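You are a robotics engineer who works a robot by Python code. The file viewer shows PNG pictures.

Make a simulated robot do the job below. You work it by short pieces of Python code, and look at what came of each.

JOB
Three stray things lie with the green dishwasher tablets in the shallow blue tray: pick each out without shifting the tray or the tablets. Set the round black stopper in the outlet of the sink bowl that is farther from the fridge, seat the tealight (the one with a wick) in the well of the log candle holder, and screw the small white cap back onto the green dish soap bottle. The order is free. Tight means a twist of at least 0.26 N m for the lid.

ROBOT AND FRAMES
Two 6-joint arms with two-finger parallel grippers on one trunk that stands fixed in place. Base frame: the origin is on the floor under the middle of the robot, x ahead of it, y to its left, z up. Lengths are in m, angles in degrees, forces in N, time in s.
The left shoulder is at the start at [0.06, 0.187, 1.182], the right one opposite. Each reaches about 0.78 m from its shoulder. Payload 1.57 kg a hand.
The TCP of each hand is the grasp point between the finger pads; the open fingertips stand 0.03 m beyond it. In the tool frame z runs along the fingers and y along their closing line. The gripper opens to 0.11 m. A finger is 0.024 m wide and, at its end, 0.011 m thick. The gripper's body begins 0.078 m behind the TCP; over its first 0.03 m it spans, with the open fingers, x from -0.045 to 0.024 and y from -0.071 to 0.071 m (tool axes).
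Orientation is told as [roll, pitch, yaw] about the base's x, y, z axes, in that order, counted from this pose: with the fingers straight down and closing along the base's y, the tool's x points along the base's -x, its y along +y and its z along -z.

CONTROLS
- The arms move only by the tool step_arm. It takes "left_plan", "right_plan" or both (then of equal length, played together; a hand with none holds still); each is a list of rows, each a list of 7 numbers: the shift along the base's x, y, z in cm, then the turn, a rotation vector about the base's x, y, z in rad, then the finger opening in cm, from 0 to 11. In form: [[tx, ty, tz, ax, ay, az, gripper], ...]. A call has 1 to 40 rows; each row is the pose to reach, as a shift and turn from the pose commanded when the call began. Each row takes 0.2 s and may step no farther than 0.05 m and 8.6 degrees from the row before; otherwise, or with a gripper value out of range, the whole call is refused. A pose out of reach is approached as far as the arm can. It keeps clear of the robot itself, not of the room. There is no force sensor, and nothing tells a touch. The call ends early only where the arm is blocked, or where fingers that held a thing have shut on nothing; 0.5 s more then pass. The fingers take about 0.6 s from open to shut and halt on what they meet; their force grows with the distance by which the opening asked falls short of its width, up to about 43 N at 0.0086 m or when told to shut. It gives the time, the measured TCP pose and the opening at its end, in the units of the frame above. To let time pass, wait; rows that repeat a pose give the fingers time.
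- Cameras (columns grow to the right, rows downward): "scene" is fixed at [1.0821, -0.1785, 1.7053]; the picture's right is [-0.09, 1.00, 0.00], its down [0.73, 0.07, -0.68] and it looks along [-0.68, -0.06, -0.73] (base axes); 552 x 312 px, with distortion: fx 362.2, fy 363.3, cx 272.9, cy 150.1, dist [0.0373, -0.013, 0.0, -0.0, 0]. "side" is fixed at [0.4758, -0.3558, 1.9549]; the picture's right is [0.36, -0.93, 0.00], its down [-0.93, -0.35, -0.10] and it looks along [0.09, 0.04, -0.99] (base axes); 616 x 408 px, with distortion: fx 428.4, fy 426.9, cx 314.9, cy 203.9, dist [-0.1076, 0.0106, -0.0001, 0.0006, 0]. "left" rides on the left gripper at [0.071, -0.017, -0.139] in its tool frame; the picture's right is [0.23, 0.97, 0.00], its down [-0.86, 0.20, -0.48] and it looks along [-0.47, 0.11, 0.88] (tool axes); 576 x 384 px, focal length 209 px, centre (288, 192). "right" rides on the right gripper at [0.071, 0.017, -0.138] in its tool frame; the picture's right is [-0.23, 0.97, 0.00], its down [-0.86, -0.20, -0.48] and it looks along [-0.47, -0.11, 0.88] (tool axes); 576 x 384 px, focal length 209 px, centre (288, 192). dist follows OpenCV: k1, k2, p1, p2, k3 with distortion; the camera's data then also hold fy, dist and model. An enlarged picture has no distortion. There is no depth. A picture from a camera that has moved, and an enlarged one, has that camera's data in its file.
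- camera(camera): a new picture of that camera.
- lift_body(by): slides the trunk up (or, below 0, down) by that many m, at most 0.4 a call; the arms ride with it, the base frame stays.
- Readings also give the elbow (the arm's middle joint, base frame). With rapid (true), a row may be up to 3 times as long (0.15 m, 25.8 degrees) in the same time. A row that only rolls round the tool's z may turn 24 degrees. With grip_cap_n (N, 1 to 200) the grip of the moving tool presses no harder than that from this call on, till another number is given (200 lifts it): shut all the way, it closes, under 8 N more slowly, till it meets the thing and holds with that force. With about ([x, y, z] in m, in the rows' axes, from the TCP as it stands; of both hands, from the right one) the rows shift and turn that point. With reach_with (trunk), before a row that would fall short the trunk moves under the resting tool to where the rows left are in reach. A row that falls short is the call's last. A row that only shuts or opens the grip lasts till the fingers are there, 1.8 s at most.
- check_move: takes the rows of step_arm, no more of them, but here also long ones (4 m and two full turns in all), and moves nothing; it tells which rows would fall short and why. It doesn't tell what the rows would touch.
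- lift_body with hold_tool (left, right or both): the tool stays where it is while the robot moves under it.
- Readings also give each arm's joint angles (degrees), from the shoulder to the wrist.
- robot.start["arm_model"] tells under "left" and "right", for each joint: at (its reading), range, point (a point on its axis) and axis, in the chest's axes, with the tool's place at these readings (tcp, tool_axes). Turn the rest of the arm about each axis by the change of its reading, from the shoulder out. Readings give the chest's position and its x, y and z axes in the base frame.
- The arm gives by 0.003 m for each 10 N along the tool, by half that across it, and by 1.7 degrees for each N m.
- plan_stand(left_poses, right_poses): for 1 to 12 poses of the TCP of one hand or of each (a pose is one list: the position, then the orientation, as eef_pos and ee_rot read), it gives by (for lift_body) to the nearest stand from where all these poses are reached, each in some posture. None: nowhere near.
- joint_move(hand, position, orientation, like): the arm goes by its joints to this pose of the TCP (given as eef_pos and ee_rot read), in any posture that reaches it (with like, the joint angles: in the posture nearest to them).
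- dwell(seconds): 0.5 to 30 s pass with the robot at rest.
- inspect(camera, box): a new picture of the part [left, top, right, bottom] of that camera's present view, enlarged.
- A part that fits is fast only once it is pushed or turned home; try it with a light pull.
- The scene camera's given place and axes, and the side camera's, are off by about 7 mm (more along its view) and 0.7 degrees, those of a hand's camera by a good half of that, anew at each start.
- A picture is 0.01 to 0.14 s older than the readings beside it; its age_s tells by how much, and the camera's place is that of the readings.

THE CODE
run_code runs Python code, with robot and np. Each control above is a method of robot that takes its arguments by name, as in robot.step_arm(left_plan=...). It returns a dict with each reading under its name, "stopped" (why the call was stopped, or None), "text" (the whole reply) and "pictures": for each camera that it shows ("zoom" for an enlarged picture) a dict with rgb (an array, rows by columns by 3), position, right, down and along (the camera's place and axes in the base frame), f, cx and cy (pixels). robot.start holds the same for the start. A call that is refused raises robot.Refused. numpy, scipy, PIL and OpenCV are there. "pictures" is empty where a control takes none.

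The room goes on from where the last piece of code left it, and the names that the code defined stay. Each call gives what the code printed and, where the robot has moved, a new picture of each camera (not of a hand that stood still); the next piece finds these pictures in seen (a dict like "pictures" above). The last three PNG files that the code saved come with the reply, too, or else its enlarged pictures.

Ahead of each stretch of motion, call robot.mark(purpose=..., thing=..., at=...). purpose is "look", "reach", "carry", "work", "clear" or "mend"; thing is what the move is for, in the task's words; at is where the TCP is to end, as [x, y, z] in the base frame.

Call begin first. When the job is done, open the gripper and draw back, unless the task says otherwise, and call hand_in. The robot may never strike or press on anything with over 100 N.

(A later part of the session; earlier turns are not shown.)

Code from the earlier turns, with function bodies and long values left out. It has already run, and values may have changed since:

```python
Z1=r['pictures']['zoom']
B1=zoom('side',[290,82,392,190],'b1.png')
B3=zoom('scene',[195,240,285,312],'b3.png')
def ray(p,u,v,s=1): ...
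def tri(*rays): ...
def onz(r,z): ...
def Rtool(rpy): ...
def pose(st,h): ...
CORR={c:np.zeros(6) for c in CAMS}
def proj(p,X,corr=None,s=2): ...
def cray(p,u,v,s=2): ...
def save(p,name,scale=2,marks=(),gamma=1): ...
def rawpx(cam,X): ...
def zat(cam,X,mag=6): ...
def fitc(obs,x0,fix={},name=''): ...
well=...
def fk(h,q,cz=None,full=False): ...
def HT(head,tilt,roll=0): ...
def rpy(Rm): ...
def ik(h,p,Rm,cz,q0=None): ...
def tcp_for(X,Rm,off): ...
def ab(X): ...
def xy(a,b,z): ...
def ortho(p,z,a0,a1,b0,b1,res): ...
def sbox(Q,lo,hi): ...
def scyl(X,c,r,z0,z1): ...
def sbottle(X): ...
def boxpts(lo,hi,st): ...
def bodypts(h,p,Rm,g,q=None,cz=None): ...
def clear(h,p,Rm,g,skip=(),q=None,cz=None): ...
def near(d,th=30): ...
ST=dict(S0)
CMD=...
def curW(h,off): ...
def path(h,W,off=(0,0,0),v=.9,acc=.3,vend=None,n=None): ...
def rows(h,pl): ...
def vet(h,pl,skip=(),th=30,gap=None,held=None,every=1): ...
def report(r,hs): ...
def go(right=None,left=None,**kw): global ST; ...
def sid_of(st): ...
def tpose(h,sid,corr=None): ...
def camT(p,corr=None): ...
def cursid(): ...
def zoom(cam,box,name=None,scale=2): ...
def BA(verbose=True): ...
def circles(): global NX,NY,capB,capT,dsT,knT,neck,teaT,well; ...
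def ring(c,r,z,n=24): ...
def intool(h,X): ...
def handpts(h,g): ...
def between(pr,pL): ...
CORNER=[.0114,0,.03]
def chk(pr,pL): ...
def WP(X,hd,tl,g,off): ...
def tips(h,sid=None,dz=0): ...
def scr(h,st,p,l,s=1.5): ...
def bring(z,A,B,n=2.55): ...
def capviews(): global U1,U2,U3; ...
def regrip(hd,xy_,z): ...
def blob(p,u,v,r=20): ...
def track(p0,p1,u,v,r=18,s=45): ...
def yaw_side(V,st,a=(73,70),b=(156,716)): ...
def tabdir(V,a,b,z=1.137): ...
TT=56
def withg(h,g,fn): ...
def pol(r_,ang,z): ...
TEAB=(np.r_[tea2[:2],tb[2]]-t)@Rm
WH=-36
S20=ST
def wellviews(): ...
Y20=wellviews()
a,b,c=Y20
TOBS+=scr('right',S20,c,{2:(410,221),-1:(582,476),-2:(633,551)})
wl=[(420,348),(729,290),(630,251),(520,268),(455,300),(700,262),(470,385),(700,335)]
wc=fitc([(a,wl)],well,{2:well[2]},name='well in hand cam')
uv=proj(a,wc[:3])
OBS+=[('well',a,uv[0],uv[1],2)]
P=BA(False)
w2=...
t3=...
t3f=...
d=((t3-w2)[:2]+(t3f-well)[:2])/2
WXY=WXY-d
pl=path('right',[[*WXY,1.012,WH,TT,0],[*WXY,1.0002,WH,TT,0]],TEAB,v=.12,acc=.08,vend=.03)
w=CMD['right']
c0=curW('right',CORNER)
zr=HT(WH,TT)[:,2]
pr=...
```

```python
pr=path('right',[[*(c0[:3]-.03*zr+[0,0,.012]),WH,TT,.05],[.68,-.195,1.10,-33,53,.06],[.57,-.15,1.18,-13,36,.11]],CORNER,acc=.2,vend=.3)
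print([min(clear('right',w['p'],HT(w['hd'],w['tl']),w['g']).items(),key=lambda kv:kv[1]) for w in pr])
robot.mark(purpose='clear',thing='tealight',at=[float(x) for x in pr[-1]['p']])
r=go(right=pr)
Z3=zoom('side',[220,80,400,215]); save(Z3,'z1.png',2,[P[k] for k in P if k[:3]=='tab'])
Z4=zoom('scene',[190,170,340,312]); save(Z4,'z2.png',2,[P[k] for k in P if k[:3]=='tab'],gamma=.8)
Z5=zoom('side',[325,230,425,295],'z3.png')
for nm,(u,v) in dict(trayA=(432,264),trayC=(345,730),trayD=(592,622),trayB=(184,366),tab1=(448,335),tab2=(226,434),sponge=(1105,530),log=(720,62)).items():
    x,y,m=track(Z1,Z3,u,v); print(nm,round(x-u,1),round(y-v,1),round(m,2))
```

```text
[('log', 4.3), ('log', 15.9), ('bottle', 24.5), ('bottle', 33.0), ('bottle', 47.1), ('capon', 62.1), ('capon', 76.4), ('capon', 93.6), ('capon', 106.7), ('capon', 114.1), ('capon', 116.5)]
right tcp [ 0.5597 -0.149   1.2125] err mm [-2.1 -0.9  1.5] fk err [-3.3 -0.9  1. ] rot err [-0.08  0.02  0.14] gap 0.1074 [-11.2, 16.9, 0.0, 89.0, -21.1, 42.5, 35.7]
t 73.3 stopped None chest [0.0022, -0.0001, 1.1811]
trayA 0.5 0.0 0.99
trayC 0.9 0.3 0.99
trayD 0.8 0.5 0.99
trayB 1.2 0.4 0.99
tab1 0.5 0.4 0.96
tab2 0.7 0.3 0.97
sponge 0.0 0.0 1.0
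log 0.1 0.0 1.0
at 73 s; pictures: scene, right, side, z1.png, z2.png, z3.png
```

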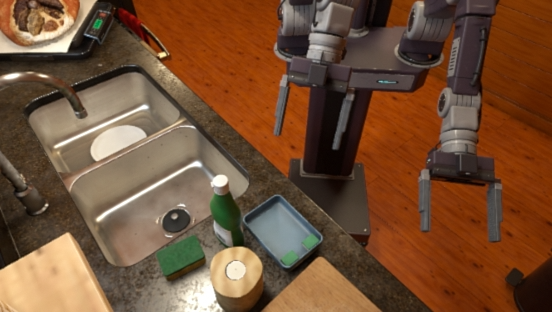

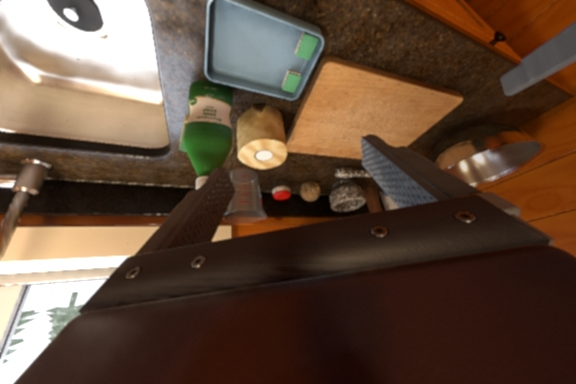

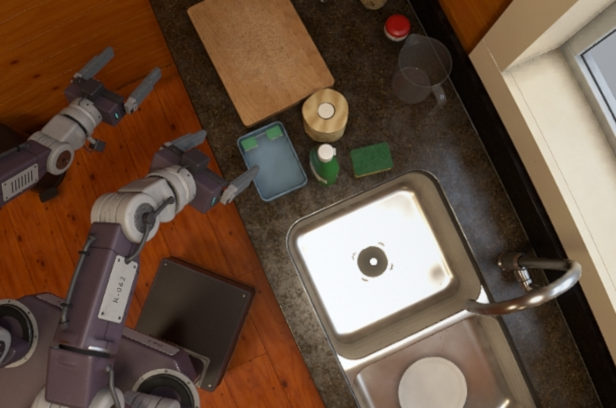

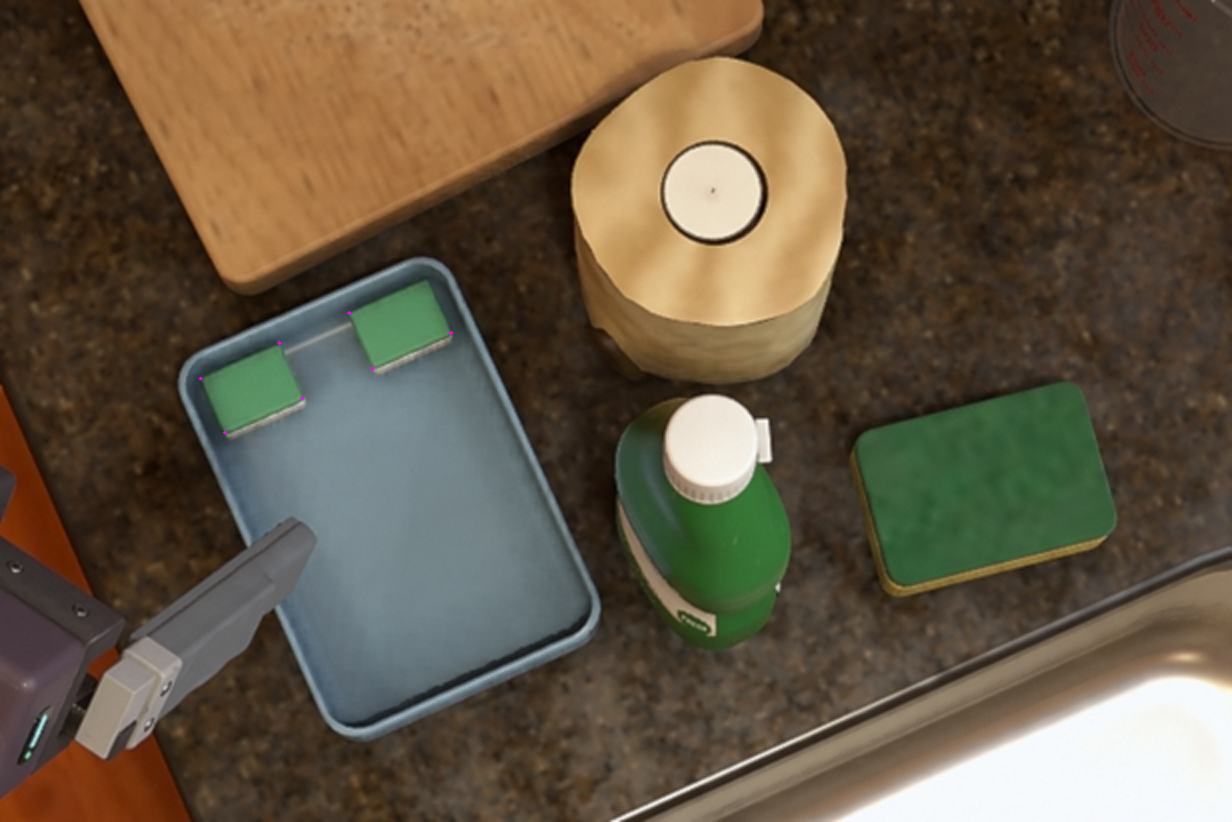

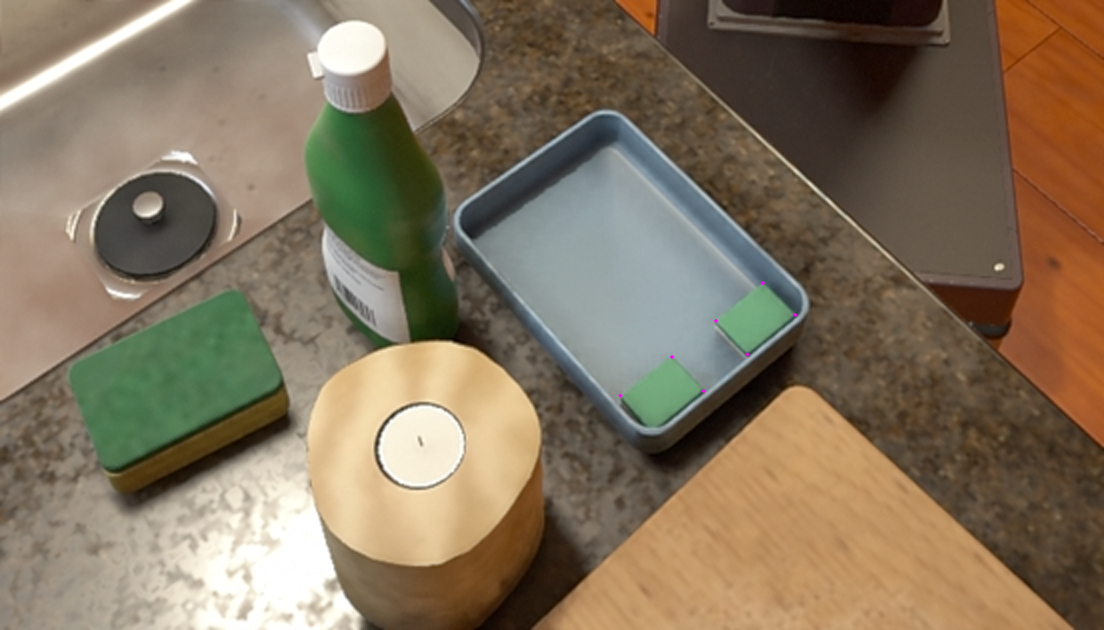

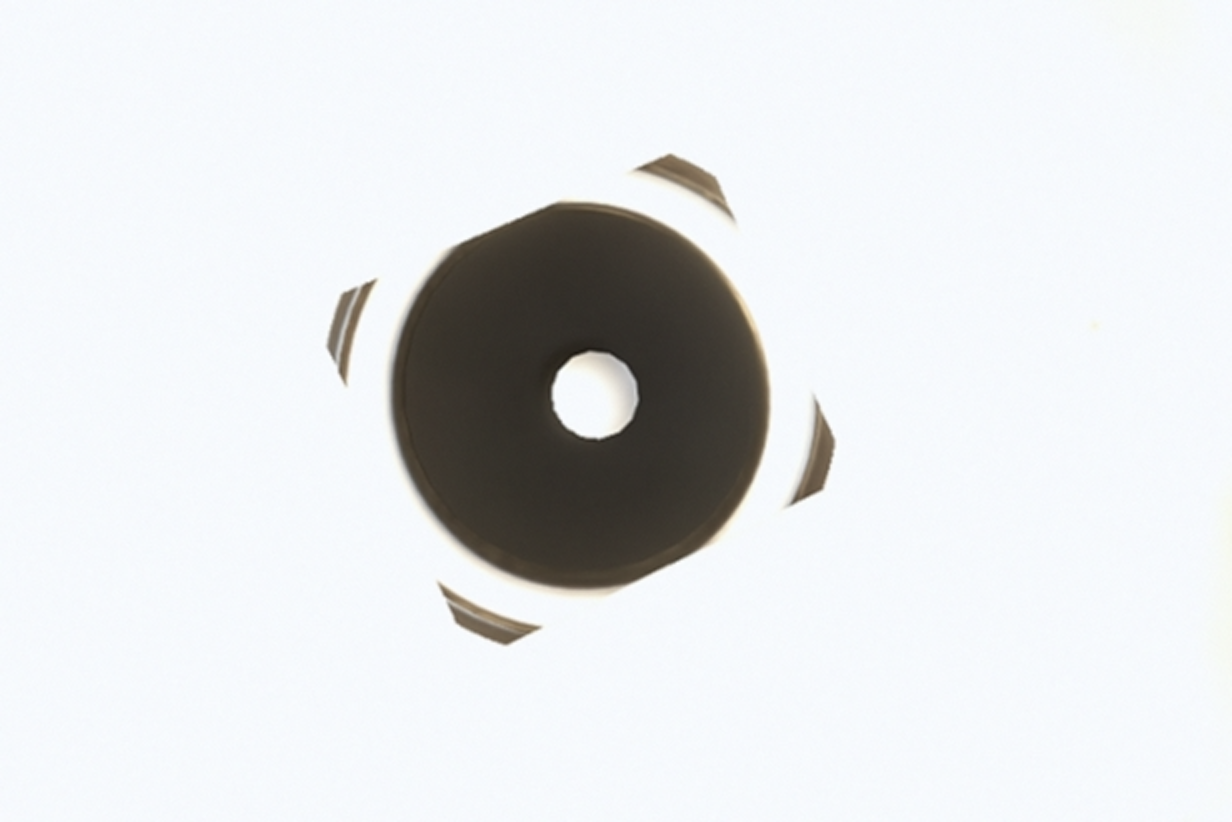

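Request:
hand_in()

```text
Handed in.
```

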